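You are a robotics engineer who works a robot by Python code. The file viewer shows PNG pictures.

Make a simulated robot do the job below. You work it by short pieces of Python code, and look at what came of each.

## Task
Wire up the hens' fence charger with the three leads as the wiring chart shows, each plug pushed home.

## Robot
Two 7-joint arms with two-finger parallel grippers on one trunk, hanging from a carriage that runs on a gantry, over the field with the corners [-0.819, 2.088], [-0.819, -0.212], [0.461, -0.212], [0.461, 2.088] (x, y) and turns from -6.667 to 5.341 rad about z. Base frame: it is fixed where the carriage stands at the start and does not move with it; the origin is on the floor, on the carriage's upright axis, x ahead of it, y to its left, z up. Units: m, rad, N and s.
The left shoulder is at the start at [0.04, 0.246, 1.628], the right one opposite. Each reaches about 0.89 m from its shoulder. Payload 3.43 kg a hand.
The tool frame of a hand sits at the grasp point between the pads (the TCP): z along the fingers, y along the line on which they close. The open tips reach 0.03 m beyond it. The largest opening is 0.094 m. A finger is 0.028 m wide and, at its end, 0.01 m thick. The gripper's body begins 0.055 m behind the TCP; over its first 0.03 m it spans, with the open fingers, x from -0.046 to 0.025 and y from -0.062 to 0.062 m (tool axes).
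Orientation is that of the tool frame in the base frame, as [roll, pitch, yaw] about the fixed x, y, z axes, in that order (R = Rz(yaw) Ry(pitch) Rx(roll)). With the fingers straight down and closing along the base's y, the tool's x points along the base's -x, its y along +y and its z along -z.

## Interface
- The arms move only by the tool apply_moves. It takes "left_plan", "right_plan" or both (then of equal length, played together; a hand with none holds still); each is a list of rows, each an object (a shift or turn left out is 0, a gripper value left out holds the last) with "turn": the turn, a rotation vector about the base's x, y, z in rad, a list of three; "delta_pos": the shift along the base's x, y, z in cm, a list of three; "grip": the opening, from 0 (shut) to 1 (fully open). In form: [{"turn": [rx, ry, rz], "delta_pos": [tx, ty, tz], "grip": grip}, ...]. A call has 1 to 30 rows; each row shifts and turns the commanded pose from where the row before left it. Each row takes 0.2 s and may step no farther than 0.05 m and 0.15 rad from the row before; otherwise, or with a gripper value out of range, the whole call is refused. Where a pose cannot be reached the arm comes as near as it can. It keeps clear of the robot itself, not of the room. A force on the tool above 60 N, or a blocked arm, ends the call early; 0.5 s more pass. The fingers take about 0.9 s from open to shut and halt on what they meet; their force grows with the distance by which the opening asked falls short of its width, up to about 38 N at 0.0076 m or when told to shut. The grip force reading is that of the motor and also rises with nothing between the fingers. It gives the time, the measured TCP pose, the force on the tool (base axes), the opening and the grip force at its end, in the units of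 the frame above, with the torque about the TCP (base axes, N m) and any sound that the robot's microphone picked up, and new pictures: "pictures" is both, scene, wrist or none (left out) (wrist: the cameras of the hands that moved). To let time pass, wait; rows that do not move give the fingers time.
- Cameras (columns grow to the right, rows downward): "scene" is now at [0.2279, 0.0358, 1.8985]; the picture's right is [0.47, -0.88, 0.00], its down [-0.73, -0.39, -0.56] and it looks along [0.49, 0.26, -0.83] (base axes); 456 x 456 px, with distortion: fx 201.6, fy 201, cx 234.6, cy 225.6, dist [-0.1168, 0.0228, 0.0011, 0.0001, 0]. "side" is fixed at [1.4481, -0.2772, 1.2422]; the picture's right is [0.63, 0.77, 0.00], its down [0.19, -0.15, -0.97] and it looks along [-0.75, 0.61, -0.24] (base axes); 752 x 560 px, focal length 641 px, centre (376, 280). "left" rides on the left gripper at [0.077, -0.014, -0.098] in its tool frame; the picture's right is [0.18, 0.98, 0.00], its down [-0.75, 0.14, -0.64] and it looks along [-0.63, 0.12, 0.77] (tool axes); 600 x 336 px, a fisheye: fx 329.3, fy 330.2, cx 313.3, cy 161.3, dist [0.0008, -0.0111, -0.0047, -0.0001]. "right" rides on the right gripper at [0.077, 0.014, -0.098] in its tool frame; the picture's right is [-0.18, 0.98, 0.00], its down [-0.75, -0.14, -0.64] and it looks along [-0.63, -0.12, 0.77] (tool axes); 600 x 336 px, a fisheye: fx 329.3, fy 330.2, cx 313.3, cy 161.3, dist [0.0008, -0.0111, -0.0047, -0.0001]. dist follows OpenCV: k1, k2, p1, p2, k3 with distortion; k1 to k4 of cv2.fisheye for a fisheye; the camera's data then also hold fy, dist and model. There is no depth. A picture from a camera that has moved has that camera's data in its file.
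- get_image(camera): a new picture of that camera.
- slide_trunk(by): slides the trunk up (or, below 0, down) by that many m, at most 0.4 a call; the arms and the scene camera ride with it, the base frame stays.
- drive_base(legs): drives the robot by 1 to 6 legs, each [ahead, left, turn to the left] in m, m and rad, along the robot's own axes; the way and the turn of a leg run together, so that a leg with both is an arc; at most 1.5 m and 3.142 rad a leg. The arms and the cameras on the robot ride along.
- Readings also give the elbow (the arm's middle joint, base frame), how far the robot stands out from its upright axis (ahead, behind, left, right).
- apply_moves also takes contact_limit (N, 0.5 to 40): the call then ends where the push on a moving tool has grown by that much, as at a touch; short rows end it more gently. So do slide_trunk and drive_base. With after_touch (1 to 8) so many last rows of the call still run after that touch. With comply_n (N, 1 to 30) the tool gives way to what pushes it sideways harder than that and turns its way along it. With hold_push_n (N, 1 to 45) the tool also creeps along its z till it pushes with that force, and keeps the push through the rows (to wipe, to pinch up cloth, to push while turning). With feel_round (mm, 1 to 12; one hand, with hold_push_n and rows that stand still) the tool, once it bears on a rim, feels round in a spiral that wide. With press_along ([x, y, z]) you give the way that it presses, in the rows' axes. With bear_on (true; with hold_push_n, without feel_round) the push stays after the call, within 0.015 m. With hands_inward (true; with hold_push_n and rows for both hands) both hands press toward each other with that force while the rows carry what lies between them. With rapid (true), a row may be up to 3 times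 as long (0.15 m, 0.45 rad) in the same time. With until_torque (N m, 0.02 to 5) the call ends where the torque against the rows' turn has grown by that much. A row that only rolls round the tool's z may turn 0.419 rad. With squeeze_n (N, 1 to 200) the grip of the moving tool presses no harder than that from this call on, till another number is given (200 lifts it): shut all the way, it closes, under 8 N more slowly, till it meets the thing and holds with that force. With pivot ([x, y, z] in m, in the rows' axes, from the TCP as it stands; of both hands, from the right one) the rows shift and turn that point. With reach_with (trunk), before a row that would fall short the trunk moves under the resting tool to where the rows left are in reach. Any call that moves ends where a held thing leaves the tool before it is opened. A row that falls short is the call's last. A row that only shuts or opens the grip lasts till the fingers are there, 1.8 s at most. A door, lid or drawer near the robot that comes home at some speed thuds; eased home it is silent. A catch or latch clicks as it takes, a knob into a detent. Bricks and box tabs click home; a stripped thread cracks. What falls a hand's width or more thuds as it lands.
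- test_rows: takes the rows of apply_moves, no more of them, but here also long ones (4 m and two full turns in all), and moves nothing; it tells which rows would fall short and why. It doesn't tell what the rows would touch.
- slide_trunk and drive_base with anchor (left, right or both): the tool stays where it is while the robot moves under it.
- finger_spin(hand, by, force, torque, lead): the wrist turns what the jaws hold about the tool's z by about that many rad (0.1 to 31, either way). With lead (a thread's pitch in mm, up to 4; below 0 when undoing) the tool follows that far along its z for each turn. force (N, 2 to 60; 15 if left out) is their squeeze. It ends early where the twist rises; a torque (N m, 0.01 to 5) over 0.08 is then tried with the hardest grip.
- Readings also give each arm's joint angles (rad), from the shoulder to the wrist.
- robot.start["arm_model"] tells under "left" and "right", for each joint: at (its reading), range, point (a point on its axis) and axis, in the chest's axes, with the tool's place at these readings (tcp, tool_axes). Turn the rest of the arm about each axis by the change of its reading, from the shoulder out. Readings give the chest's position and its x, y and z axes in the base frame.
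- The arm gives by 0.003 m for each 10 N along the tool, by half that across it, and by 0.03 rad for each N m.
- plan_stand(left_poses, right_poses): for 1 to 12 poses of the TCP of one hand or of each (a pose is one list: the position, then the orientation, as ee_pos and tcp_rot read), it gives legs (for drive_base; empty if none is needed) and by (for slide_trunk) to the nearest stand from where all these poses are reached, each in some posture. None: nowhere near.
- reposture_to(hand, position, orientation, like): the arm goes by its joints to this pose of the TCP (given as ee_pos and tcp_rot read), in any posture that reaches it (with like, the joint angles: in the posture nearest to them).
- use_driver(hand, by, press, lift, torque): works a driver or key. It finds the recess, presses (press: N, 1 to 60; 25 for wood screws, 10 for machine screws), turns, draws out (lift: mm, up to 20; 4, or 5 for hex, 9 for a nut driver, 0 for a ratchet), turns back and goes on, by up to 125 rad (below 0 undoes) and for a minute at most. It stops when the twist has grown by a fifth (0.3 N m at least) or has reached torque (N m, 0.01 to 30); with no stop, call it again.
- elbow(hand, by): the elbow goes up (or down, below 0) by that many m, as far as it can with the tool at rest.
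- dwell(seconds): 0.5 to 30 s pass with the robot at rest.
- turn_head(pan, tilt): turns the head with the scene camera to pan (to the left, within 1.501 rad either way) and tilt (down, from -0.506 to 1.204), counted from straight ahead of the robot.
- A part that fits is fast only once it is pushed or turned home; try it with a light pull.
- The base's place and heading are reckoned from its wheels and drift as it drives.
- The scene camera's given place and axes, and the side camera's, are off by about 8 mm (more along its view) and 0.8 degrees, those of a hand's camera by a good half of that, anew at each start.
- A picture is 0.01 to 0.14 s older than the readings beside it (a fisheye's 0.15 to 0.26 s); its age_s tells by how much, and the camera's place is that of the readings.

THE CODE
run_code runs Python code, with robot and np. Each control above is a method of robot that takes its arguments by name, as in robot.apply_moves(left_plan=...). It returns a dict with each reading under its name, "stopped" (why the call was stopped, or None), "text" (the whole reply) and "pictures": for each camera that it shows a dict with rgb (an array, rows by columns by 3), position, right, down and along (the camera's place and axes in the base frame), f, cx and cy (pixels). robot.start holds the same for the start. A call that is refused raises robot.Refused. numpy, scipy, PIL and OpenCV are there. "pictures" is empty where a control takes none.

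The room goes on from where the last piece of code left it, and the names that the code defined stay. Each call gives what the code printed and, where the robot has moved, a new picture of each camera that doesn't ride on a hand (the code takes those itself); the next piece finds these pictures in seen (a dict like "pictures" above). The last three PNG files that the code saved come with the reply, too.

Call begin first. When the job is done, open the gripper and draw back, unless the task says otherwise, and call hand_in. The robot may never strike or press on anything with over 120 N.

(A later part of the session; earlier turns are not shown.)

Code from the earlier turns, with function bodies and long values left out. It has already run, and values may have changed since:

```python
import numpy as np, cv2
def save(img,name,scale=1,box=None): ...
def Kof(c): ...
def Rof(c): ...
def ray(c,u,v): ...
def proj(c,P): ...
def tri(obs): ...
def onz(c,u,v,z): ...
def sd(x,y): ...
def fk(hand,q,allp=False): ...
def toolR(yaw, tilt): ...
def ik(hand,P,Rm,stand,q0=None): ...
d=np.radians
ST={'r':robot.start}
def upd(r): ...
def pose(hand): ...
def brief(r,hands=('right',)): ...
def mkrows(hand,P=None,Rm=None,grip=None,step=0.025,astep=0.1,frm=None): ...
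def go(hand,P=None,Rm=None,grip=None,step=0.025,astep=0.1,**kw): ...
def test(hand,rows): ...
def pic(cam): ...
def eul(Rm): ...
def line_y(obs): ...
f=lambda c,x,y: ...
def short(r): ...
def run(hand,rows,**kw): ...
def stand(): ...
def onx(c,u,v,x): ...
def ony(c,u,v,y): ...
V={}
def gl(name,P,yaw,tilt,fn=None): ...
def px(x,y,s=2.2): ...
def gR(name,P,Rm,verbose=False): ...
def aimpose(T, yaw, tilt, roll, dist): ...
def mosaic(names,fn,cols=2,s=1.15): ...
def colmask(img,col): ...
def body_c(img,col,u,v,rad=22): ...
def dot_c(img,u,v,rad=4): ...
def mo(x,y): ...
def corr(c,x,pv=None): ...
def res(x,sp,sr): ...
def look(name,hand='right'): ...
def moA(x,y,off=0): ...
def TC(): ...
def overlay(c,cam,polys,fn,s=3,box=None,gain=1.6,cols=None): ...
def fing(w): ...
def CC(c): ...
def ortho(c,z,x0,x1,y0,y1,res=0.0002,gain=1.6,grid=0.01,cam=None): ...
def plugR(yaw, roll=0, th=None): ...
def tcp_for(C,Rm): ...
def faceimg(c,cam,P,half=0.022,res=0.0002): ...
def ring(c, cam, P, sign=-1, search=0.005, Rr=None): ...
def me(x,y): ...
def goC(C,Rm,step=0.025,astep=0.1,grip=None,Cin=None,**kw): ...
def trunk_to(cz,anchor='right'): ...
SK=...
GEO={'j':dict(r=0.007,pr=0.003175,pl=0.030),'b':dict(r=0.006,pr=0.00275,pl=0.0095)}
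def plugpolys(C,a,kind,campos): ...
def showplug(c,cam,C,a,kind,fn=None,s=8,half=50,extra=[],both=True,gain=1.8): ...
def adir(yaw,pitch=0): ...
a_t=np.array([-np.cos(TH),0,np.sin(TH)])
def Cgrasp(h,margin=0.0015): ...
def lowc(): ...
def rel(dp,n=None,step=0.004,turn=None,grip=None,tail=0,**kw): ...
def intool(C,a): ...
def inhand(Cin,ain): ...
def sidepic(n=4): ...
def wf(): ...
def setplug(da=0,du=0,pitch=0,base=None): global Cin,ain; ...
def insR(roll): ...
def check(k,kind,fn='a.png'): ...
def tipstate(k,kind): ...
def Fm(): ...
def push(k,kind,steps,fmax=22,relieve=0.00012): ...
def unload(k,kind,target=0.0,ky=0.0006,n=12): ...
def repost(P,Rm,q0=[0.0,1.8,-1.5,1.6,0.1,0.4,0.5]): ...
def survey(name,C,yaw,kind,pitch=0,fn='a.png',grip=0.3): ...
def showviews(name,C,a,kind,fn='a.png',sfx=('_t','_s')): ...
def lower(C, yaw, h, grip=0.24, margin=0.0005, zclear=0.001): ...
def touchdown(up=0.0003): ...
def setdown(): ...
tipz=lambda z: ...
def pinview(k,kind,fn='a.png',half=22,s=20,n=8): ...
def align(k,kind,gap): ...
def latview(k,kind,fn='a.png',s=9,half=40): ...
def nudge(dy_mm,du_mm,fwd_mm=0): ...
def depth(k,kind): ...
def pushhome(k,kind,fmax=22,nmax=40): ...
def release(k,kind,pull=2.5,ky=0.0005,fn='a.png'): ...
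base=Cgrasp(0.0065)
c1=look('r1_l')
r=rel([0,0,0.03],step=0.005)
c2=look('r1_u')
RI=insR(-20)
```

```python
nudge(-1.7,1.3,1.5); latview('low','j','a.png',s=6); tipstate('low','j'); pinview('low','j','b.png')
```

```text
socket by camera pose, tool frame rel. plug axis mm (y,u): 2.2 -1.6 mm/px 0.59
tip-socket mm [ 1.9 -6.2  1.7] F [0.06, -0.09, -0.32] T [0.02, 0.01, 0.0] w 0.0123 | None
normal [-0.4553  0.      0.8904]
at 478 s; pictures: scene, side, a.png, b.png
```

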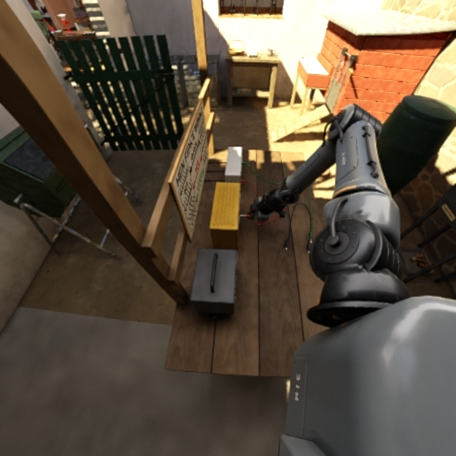

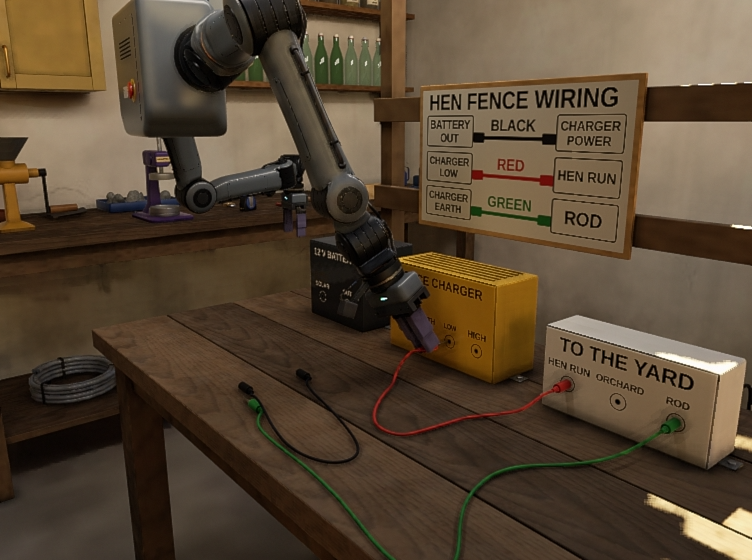

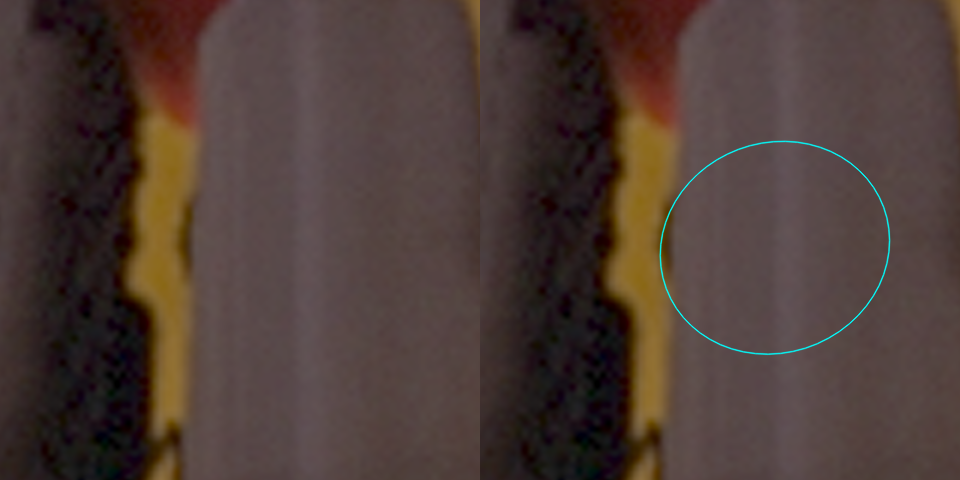

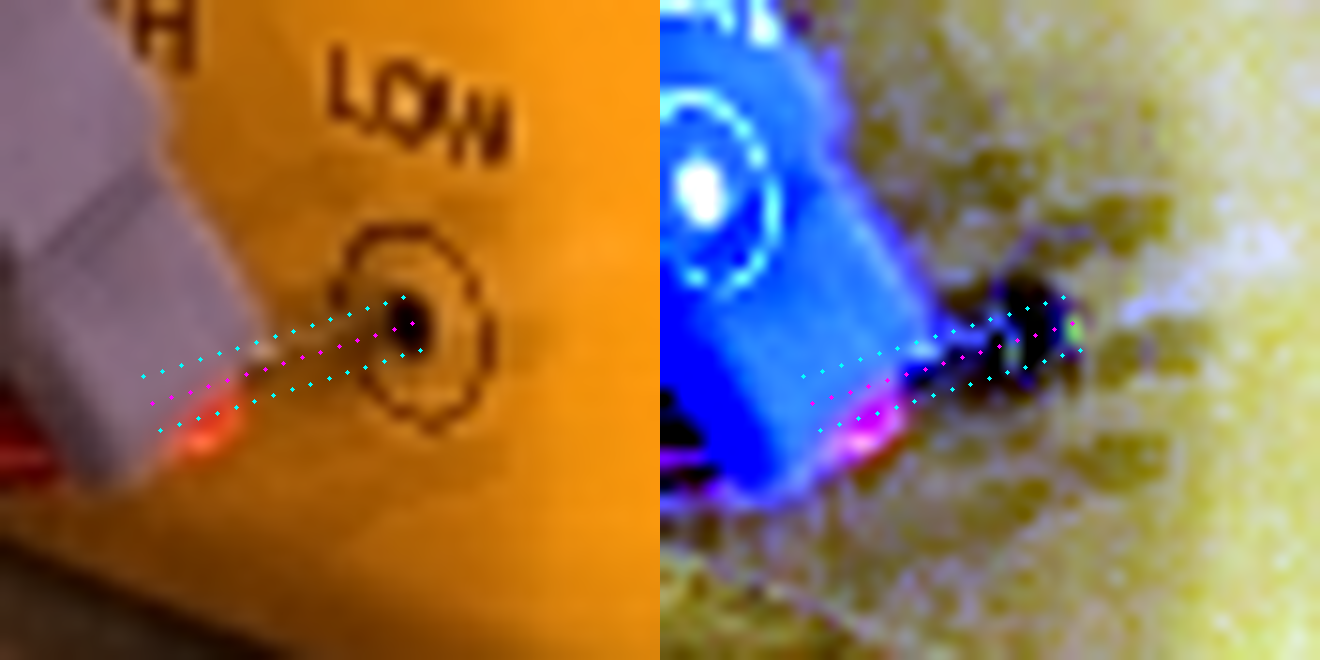

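```python
nudge(0.5,-0.4)
r=rel([0,0.015,0],step=0.001,tail=3,contact_limit=4.5); tipstate('low','j')
if depth('low','j')>0.004:
    sn=pushhome('low','j'); print(sn)
    if sn: release('low','j',ky=0.0004)
else: check('low','j')
```

```text
tip-socket mm [0.7 9.6 1.5] F [0.38, -0.82, 0.21] T [-0.03, 0.0, 0.0] w 0.0123 | None
tip-socket mm [ 0.8 11.4  0.5] F [0.17, -2.82, 0.6] T [-0.03, -0.02, -0.07] w 0.0123 | None
tip-socket mm [ 0.4 14.1  0.8] F [0.59, -3.25, 0.2] T [-0.07, 0.02, -0.06] w 0.0123 | None
tip-socket mm [ 0.5 17.3  0.7] F [0.6, -2.96, 0.08] T [-0.05, -0.03, -0.06] w 0.0123 | None
tip-socket mm [ 0.5 17.6  0.7] F [0.65, -5.35, -0.77] T [-0.13, -0.02, -0.07] w 0.0123 | None
tip-socket mm [ 0.5 18.4  1. ] F [1.13, -7.5, 1.08] T [-0.1, -0.03, -0.16] w 0.0123 | None
tip-socket mm [ 1.  19.7 -0.8] F [1.63, -9.64, 2.16] T [-0.14, -0.07, -0.16] w 0.0123 | None
tip-socket mm [ 0.1 23.7 -1.3] F [1.33, -9.6, 0.11] T [-0.17, -0.01, -0.11] w 0.0123 | None
tip-socket mm [ 0.9 25.7  0.1] F [0.4, -9.01, 0.06] T [-0.22, -0.03, -0.12] w 0.0123 | None
tip-socket mm [ 1.9 26.5  0.2] F [1.64, -9.31, -0.46] T [-0.26, -0.02, -0.18] w 0.0123 | None
tip-socket mm [ 1.4 29.2  1.1] F [1.17, -9.05, -0.26] T [-0.25, -0.03, -0.1] w 0.0123 | None
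  >> heard: snap
tip-socket mm [ 1.7 29.7 -0.4] F [0.73, -9.03, -0.33] T [-0.2, -0.06, -0.1] w 0.0123 | None
tip-socket mm [ 1.9 29.8 -0.6] F [1.38, -9.92, -0.25] T [-0.22, -0.02, -0.18] w 0.0123 | None
tip-socket mm [ 1.8 29.9 -0.4] F [1.17, -12.26, 0.61] T [-0.25, -0.02, -0.13] w 0.0123 | None
tip-socket mm [ 1.7 29.9 -0.7] F [-0.54, -14.66, 2.17] T [-0.24, -0.02, -0.16] w 0.0123 | None
tip-socket mm [ 1.7 30.8 -0.5] F [-0.25, -16.45, 2.37] T [-0.34, -0.03, -0.18] w 0.0123 | None
tip-socket mm [ 1.7 30.9 -0.7] F [-1.04, -18.52, 3.08] T [-0.35, -0.02, -0.14] w 0.0123 | None
True
tip-socket mm [ 1.7 30.8 -0.4] F [2.79, -9.75, -2.24] T [-0.32, -0.04, -0.2] w 0.0123 | None
tip-socket mm [ 1.5 30.9 -0.1] F [0.85, -7.71, -0.19] T [-0.21, -0.03, -0.15] w 0.0123 | None
tip-socket mm [ 1.3 31.   0.2] F [1.25, -3.59, -1.29] T [-0.15, -0.02, -0.1] w 0.0123 | None
tip-socket mm [ 1.4 31.   0.4] F [1.56, -1.85, -2.4] T [-0.13, -0.03, -0.1] w 0.0123 | None
tip-socket mm [ 0.4 30.3  0.2] F [0.75, -0.54, -3.15] T [-0.11, 0.01, -0.07] w 0.0123 | None
tip-socket mm [ 0.4 30.3  0.2] F [0.83, 0.0, -3.16] T [-0.08, 0.01, -0.04] w 0.0123 | None
tip-socket mm [ 0.5 30.3  0.4] F [0.06, 1.0, -0.5] T [0.0, 0.01, 0.03] w 0.0123 | None
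tip-socket mm [ 0.5 30.3  0.4] F [-0.45, 0.6, 0.38] T [-0.01, 0.01, 0.02] w 0.0123 | None
pull
tip-socket mm [ 0.5 30.3  0.4] F [-0.17, 1.33, -0.23] T [0.04, 0.0, 0.01] w 0.0123 | None
tip-socket mm [ 0.6 30.3  0.3] F [-0.38, 2.32, 0.01] T [0.03, -0.02, 0.0] w 0.0123 | None
rest
tip-socket mm [ 0.6 30.3  0.4] F [-0.1, 1.21, 0.17] T [0.06, 0.0, 0.01] w 0.0123 | None
tip-socket mm [ 0.6 30.3  0.3] F [-0.26, 0.12, 0.08] T [0.01, 0.02, 0.0] w 0.0123 | None
tip-socket mm [ 0.6 30.3  0.3] F [0.12, 0.2, 0.01] T [0.02, 0.0, 0.03] w 0.0284 | None
tip-socket mm [-7.7 14.1 24.8] F [0.2, -0.8, 0.2] T [-0.01, -0.02, 0.0] w 0.0284 | None
at 520 s; pictures: scene, side, a.png
```

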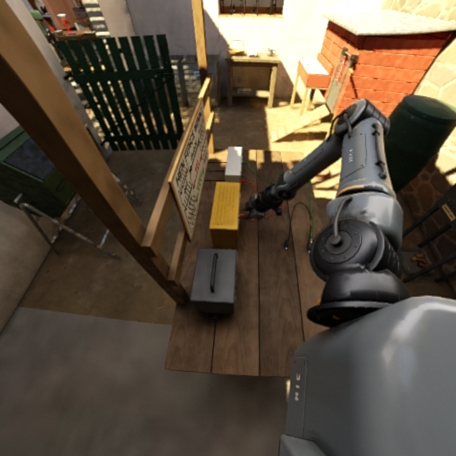

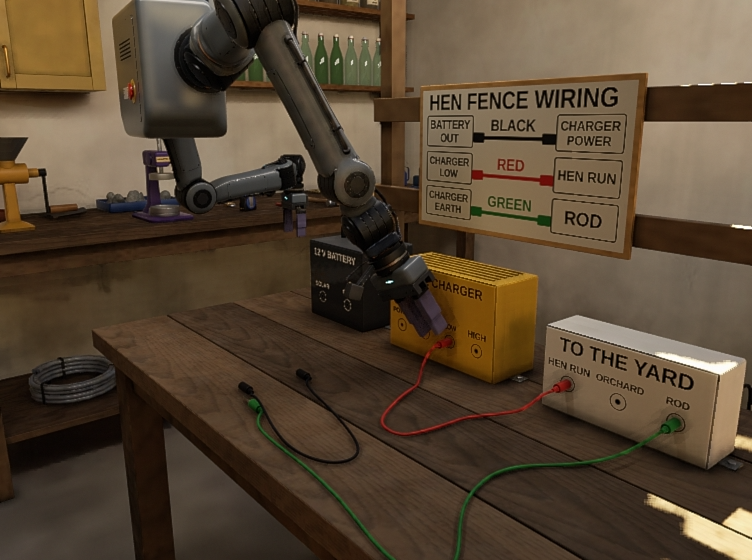

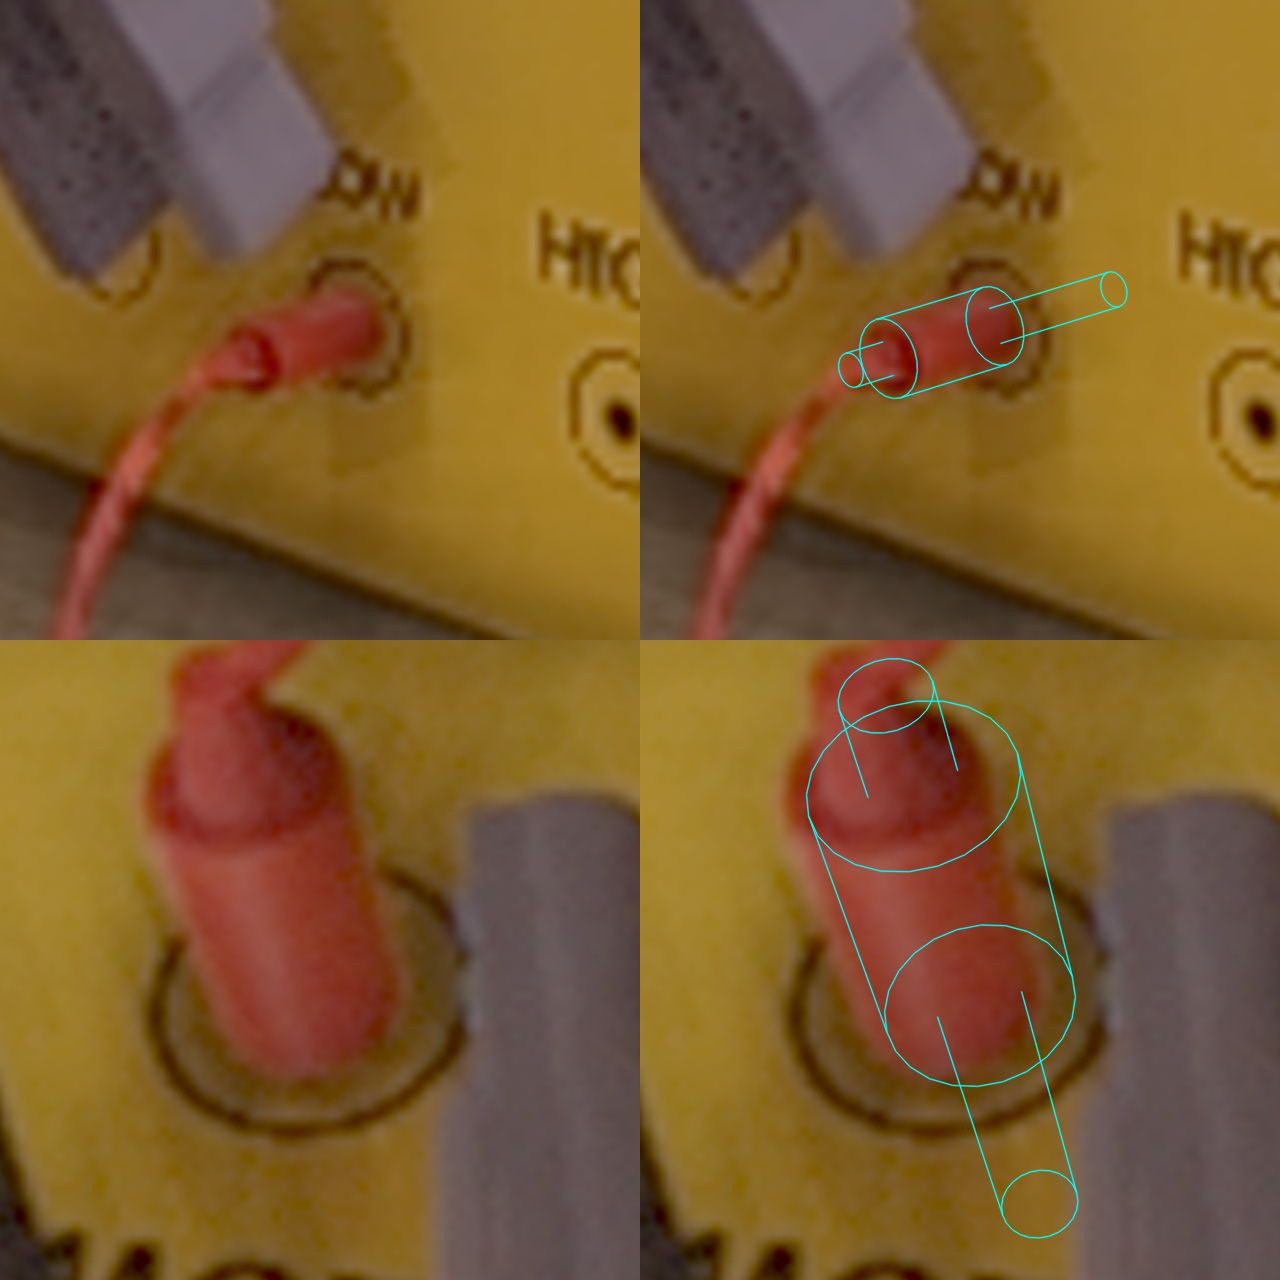

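```python
goC([0.68,0.37,0.95],plugR(100,-10))
GEO['b']=dict(r=0.0062,pr=0.00275,pl=0.009)
survey('b2',[0.5855,0.2595,0.8265],180,'b'); brief(ST['r'])
```

```text
right pos [0.6111, 0.2604, 0.8845] rot [-3.14, 0.401, -0.001] F [-1.3, 0.1, 0.0] T [0.02, 0.02, 0.0] w 0.0284 gf 0.0 q [0.288, 1.784, -1.674, 1.604, -0.291, 0.562, -0.255] elb [0.5867, 0.2367, 1.4026]
stopped: None clock 528.0
  >> stops so far: 4
at 528 s; pictures: scene, side, a.png
```

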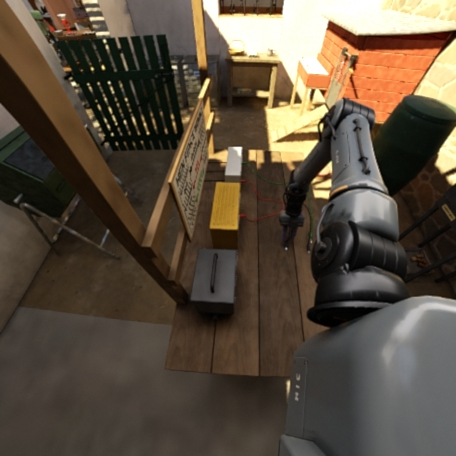

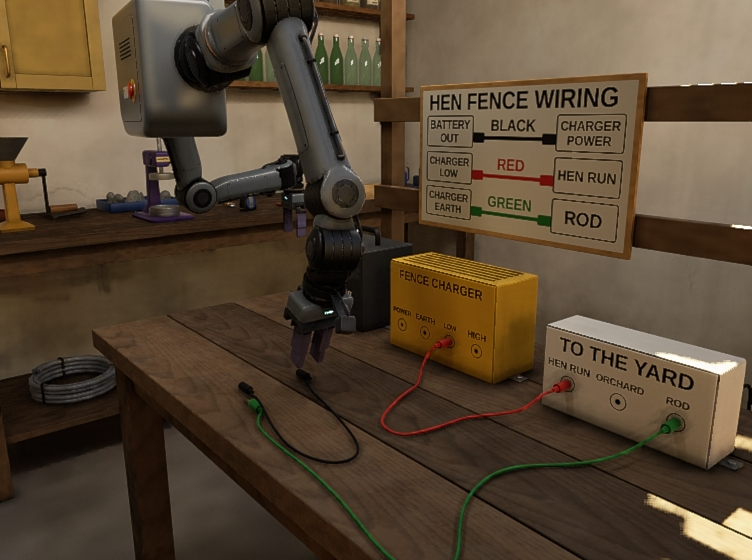

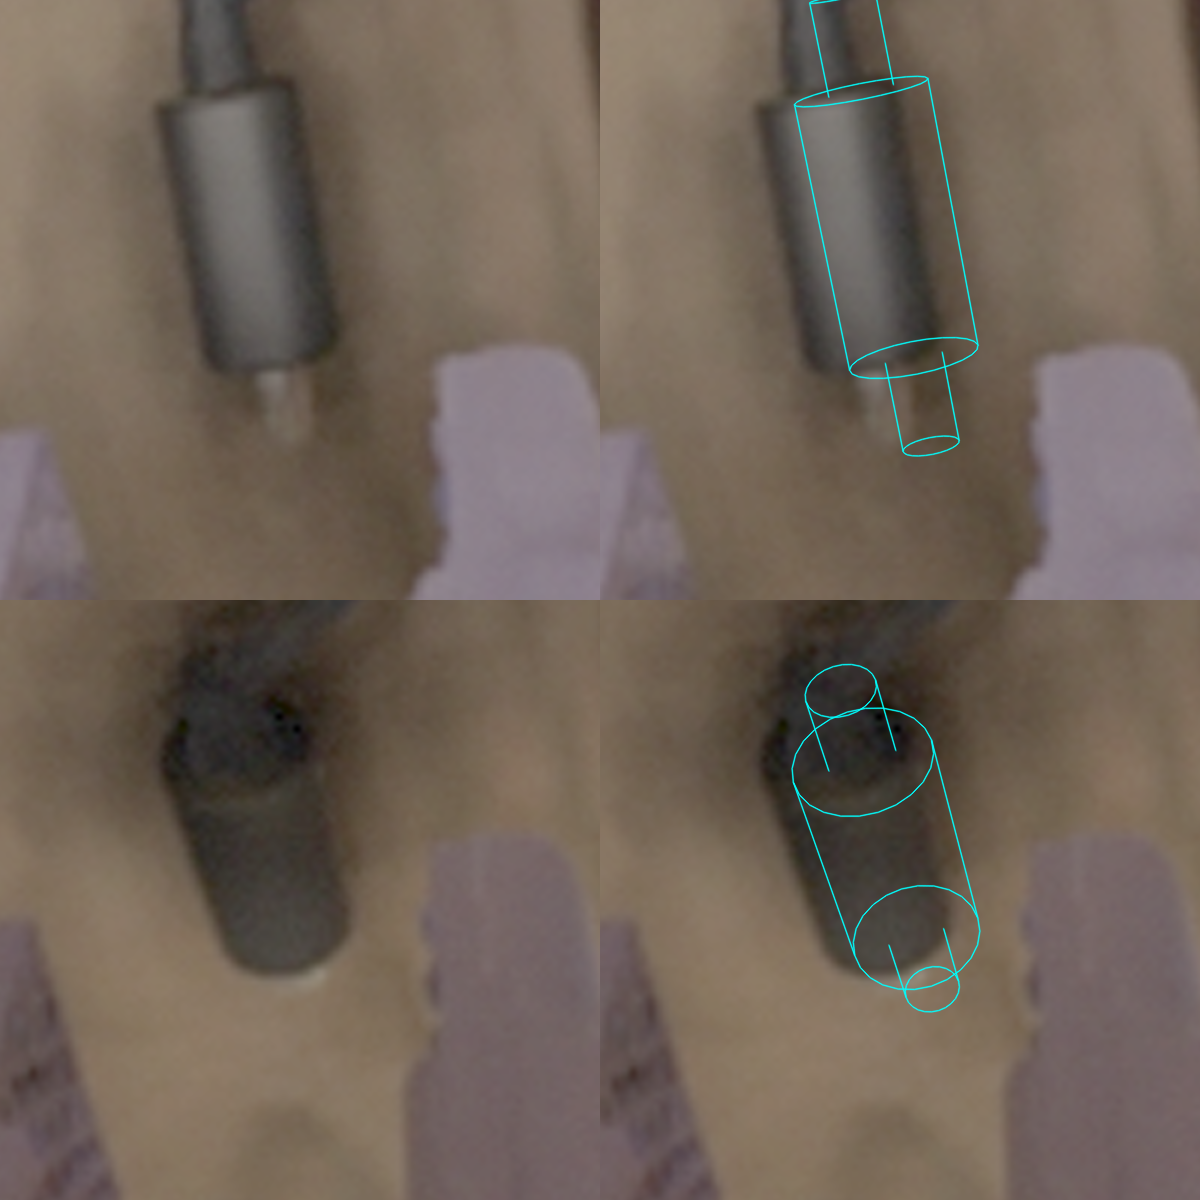

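```python
base=lower([0.5868,0.2625],179,0.0063,margin=0.002,zclear=0.001); base=Cgrasp(0.006,0.002); touchdown()
c1=look('b2_l'); showplug(c1,TC(),base,a_t,'b','a.png',s=6,half=50,gain=2.4); print(lowc(),Fm())
```

```text
low corner [0.601  0.2647 0.8215] [-0.1, 0.5, 0.0] None
touch [0.6003 0.2646 0.8205] [-0.2, 0.1, 0.8] True
[0.6003 0.2646 0.8205] [ 0.12 -0.34  0.1 ]
[0.6003 0.2645 0.8205] [-0.03 -0.32  0.13]
at 535 s; pictures: scene, side, a.png
```

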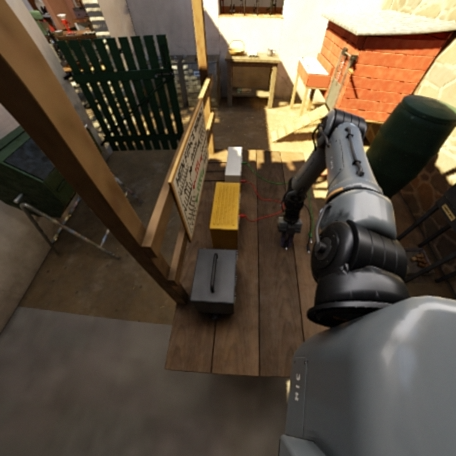

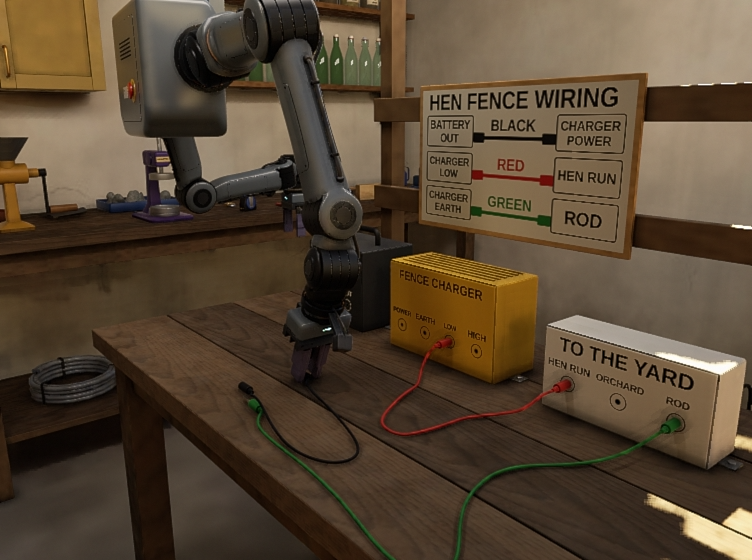

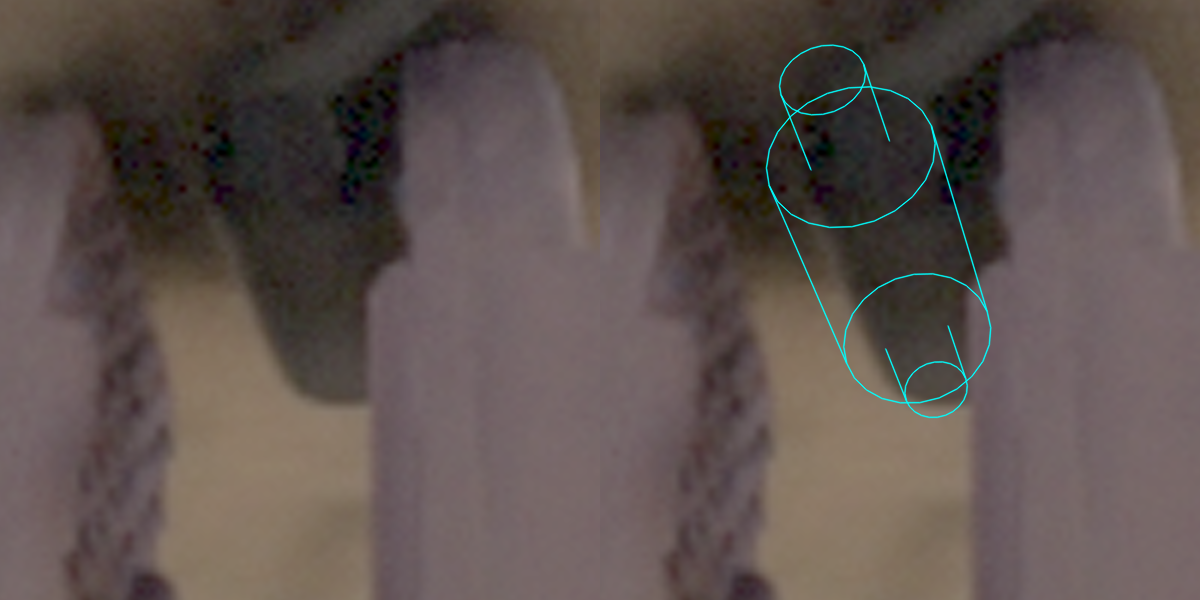

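```python
yt=pose('right')[1][:,1]; rel(yt*0.0026*[1,1,0]+[0,0,0.0001],step=0.001,tail=2); print(Fm())
c1=look('b2_l')
r=run('right',[{'grip':0.0}]); print(r['right_gripper_width'])
r=rel([0,0,0.03],step=0.005); c2=look('b2_u'); print(ST['r']['right_gripper_width'])
save(np.vstack([showplug(c,TC(),base,a_t,'b',s=6,half=50,gain=2.4) for c in(c1,c2)]),'a.png')
```

```text
[ 0.12 -0.26  0.31]
0.0125
0.0125
at 540 s; pictures: scene, side, a.png
```

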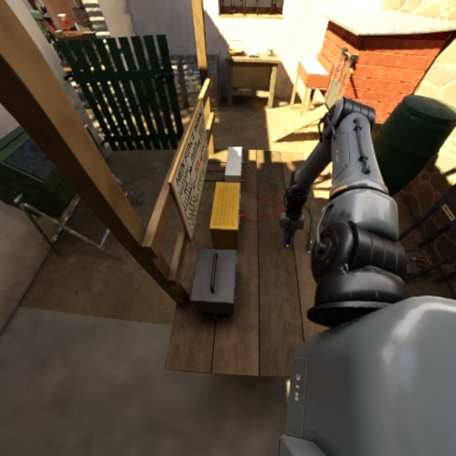

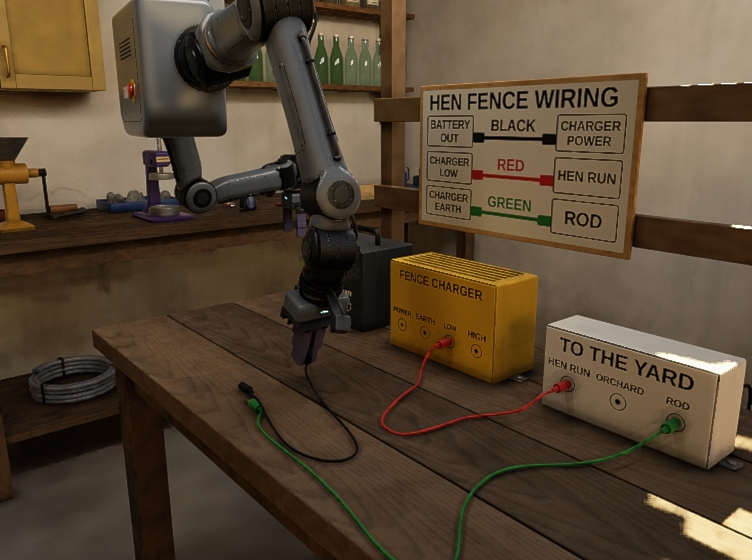

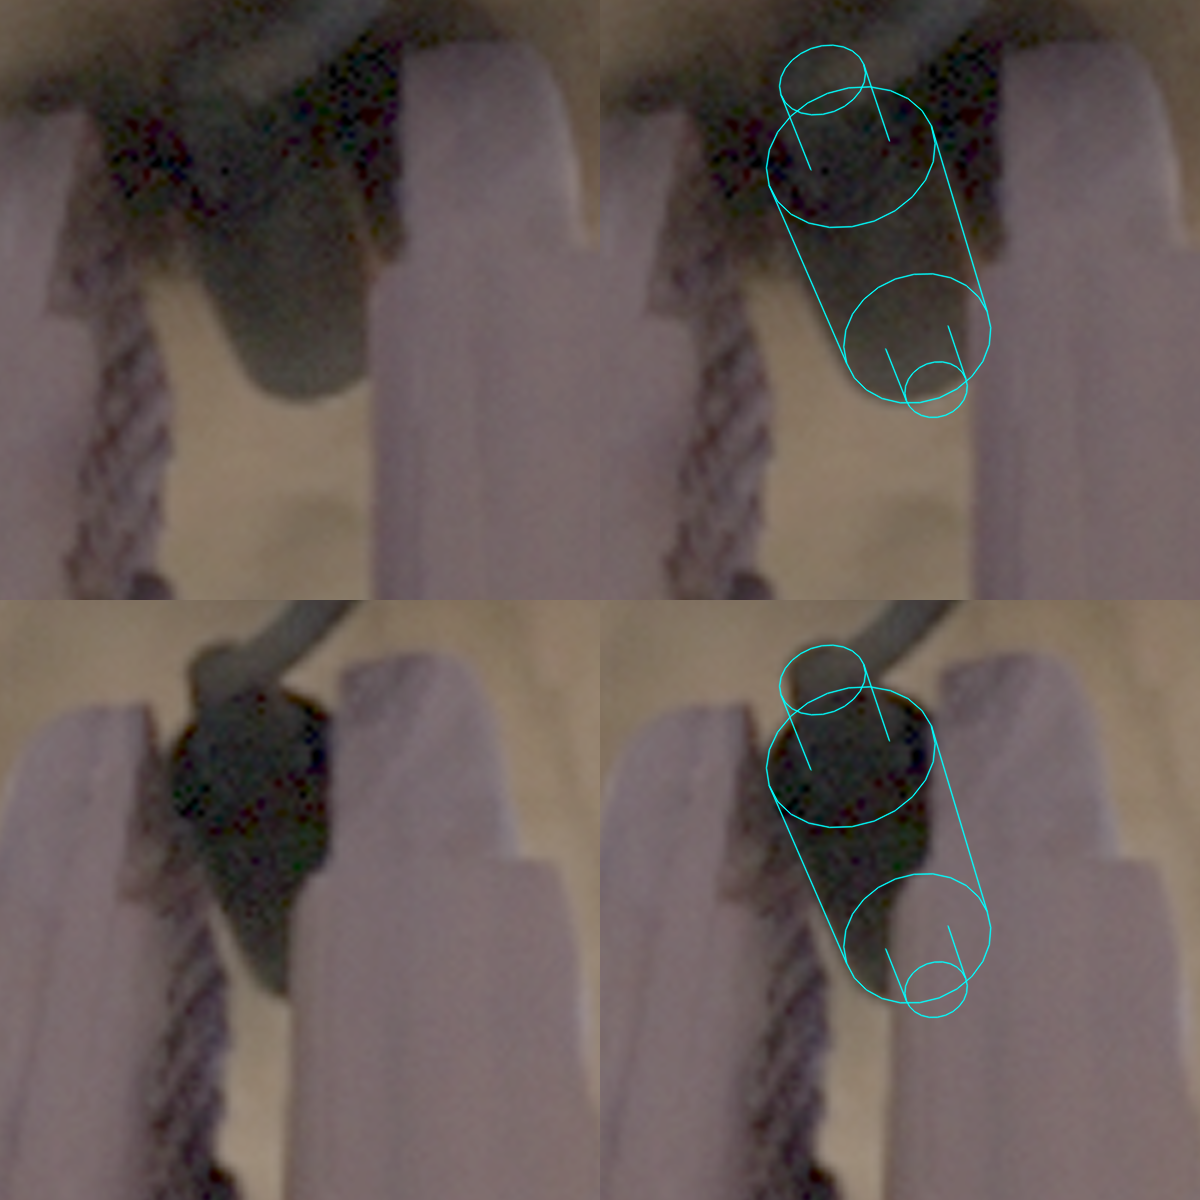

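```python
setplug(0,0,0,base)
goC([0.59,0.31,0.90],plugR(150),Cin=Cin,step=0.012,astep=0.06)
RI=insR(-12)
goC([0.588,0.41,0.88],RI,Cin=Cin,step=0.012,astep=0.06)
SK['pow']=np.array([0.5884,0.4838,0.8688])
brief(goC(SK['pow']-[0,0.022+0.014,0],RI,Cin=Cin,step=0.008)); upd(robot.dwell(seconds=0.6))
align('pow','b',0.005)
latview('pow','b','a.png',s=8); pinview('pow','b','b.png'); check('pow','b','c.png')
```

```text
right pos [0.583, 0.4362, 0.8947] rot [-2.917, 0.393, -1.483] F [-0.1, 0.3, 0.0] T [-0.02, -0.02, 0.0] w 0.0125 gf 38.3 q [0.719, 1.798, -1.916, 2.033, 0.066, -0.368, 1.241] elb [0.5802, 0.2126, 1.3952]
stopped: None clock 547.3
  >> right joints allow a turn about the tool's z of: [1.745, -4.189]
  >> stops so far: 4
tip-socket mm [ 1.2 -6.4  1.1] F [0.0, -0.15, -0.33] T [-0.04, 0.02, -0.01] w 0.0125 | None
socket by camera pose, tool frame rel. plug axis mm (y,u): -0.4 0.0 mm/px 0.54
normal [-0.4012  0.      0.916 ]
tip [0.5896 0.4774 0.8699] tip-socket [ 1.2246 -6.3703  1.1328] axis [0.0001 1.     0.0008]
at 551 s; pictures: scene, side, a.png, b.png, c.png
```

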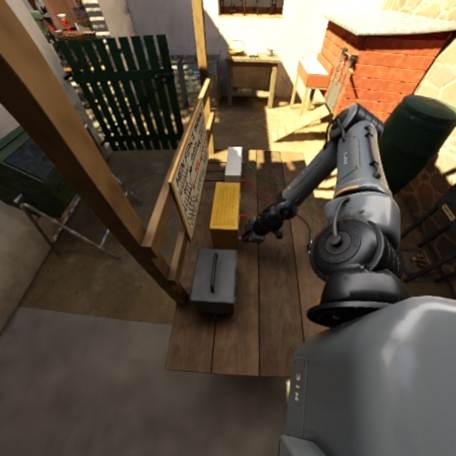

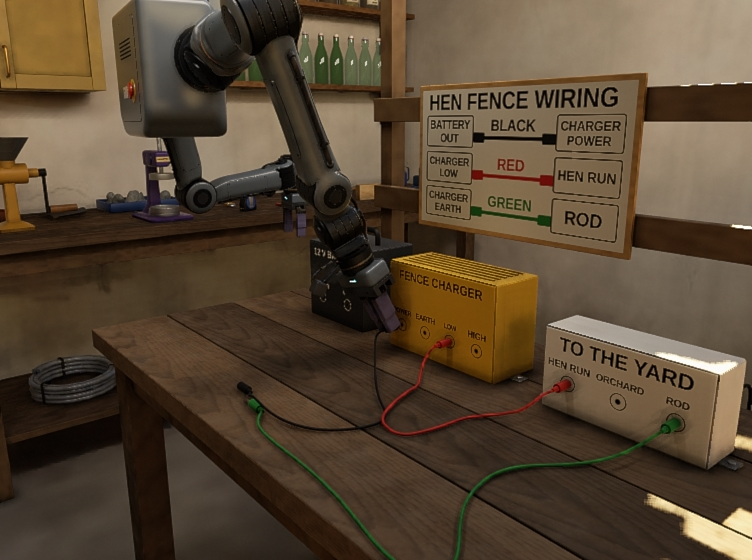

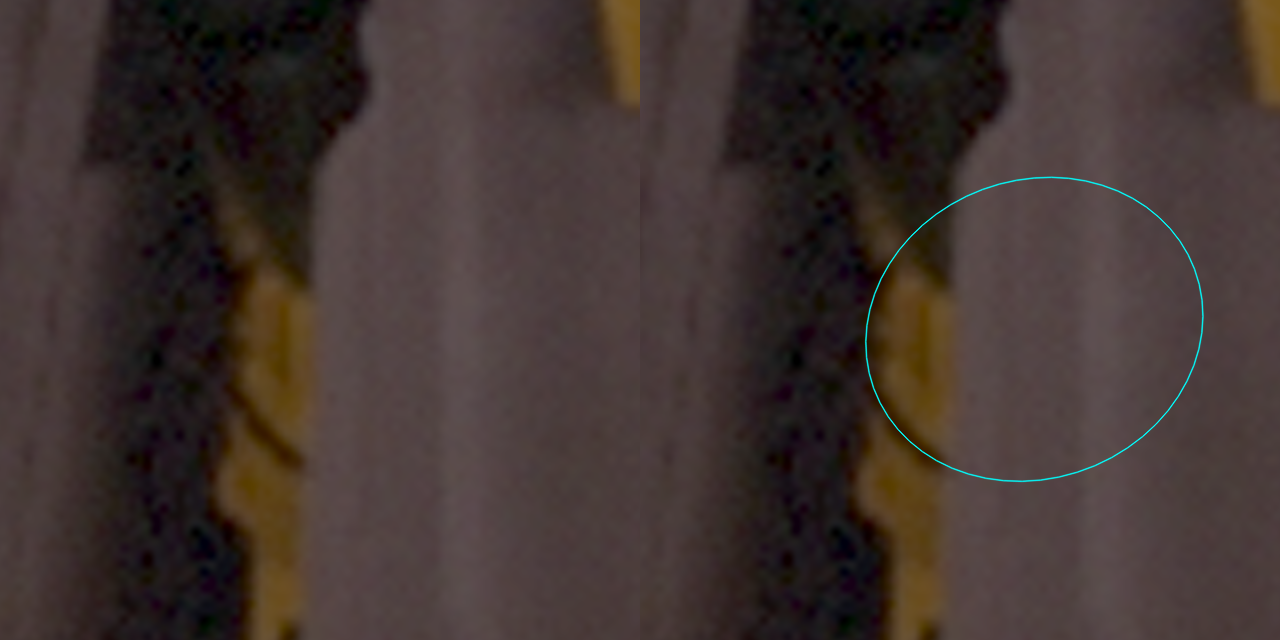

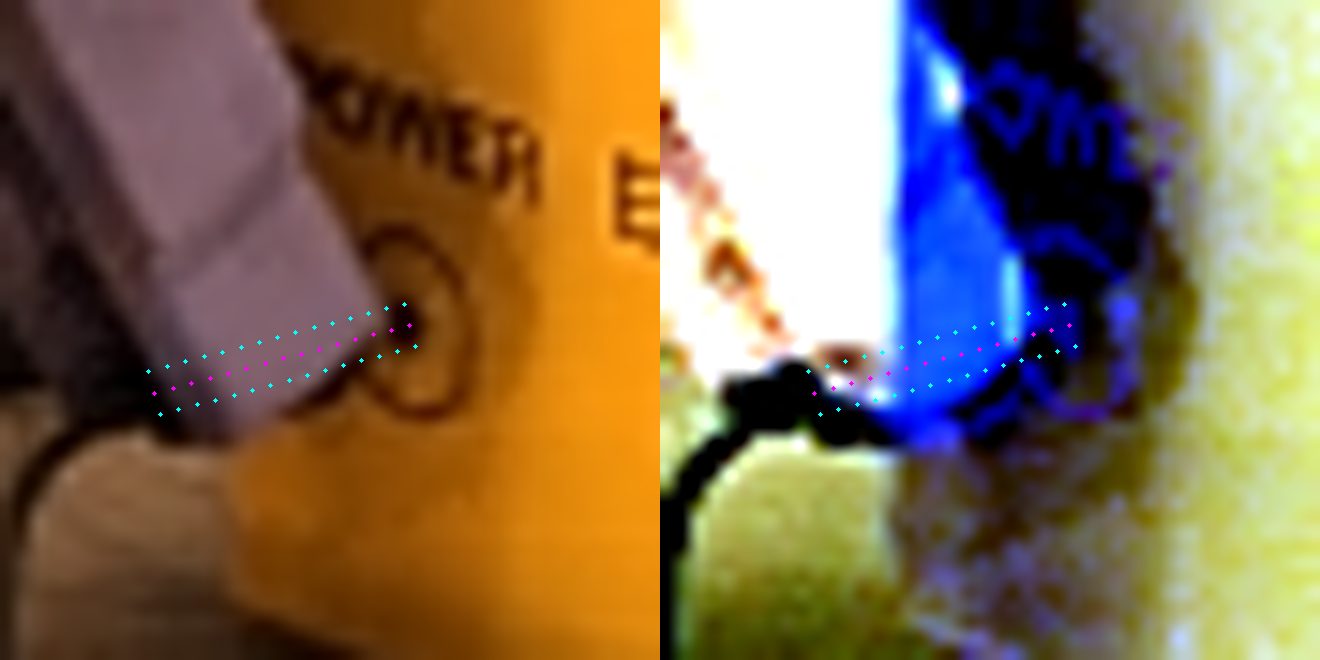

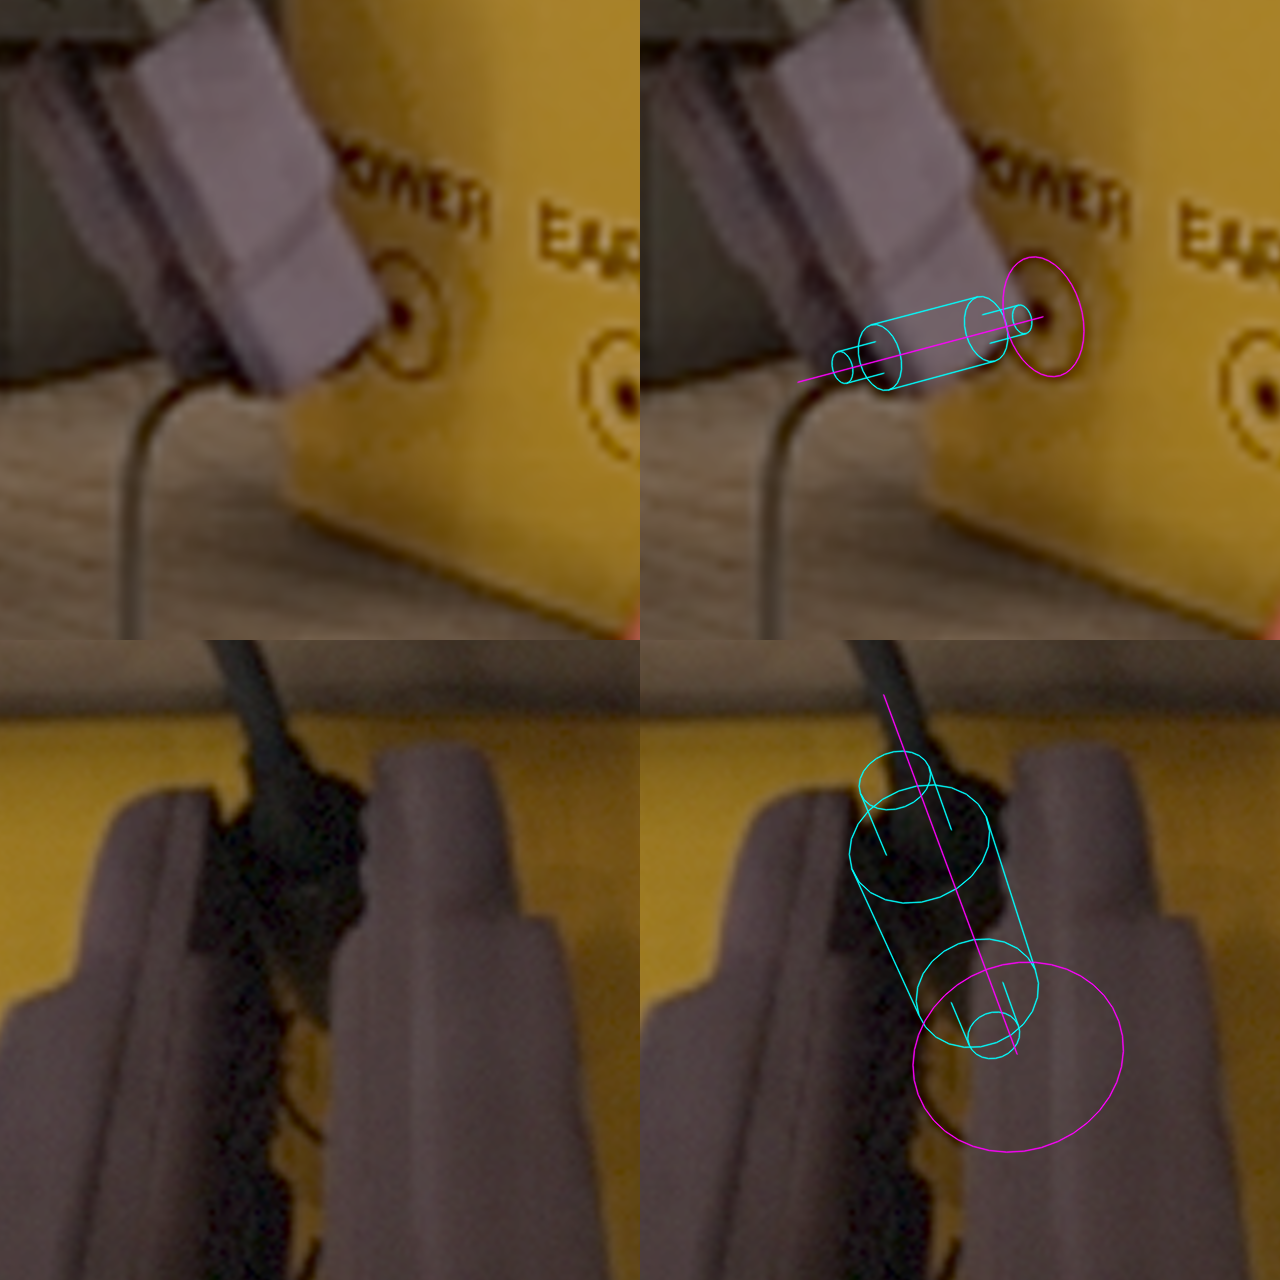

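```python
nudge(0.2,0.5)
r=rel([0,0.011,0],step=0.0007,tail=3,contact_limit=4.0); tipstate('pow','b')
check('pow','b','c.png'); tipstate('pow','b')
```

```text
tip-socket mm [0.8 1.  0.3] F [-0.3, -1.7, 0.2] T [-0.02, -0.01, -0.03] w 0.0125 | stopped in row 16 (right hand): the force on the tool changed by as much as was asked; the commanded pose now lies on the row's line, as far along as the tool got
tip [0.5892 0.4848 0.8691] tip-socket [0.8409 1.0443 0.2885] axis [ 0.0001  1.     -0.0062]
tip-socket mm [0.8 1.  0.3] F [0.5, -1.98, 0.12] T [-0.03, 0.0, -0.06] w 0.0125 | None
at 556 s; pictures: scene, side, c.png
```

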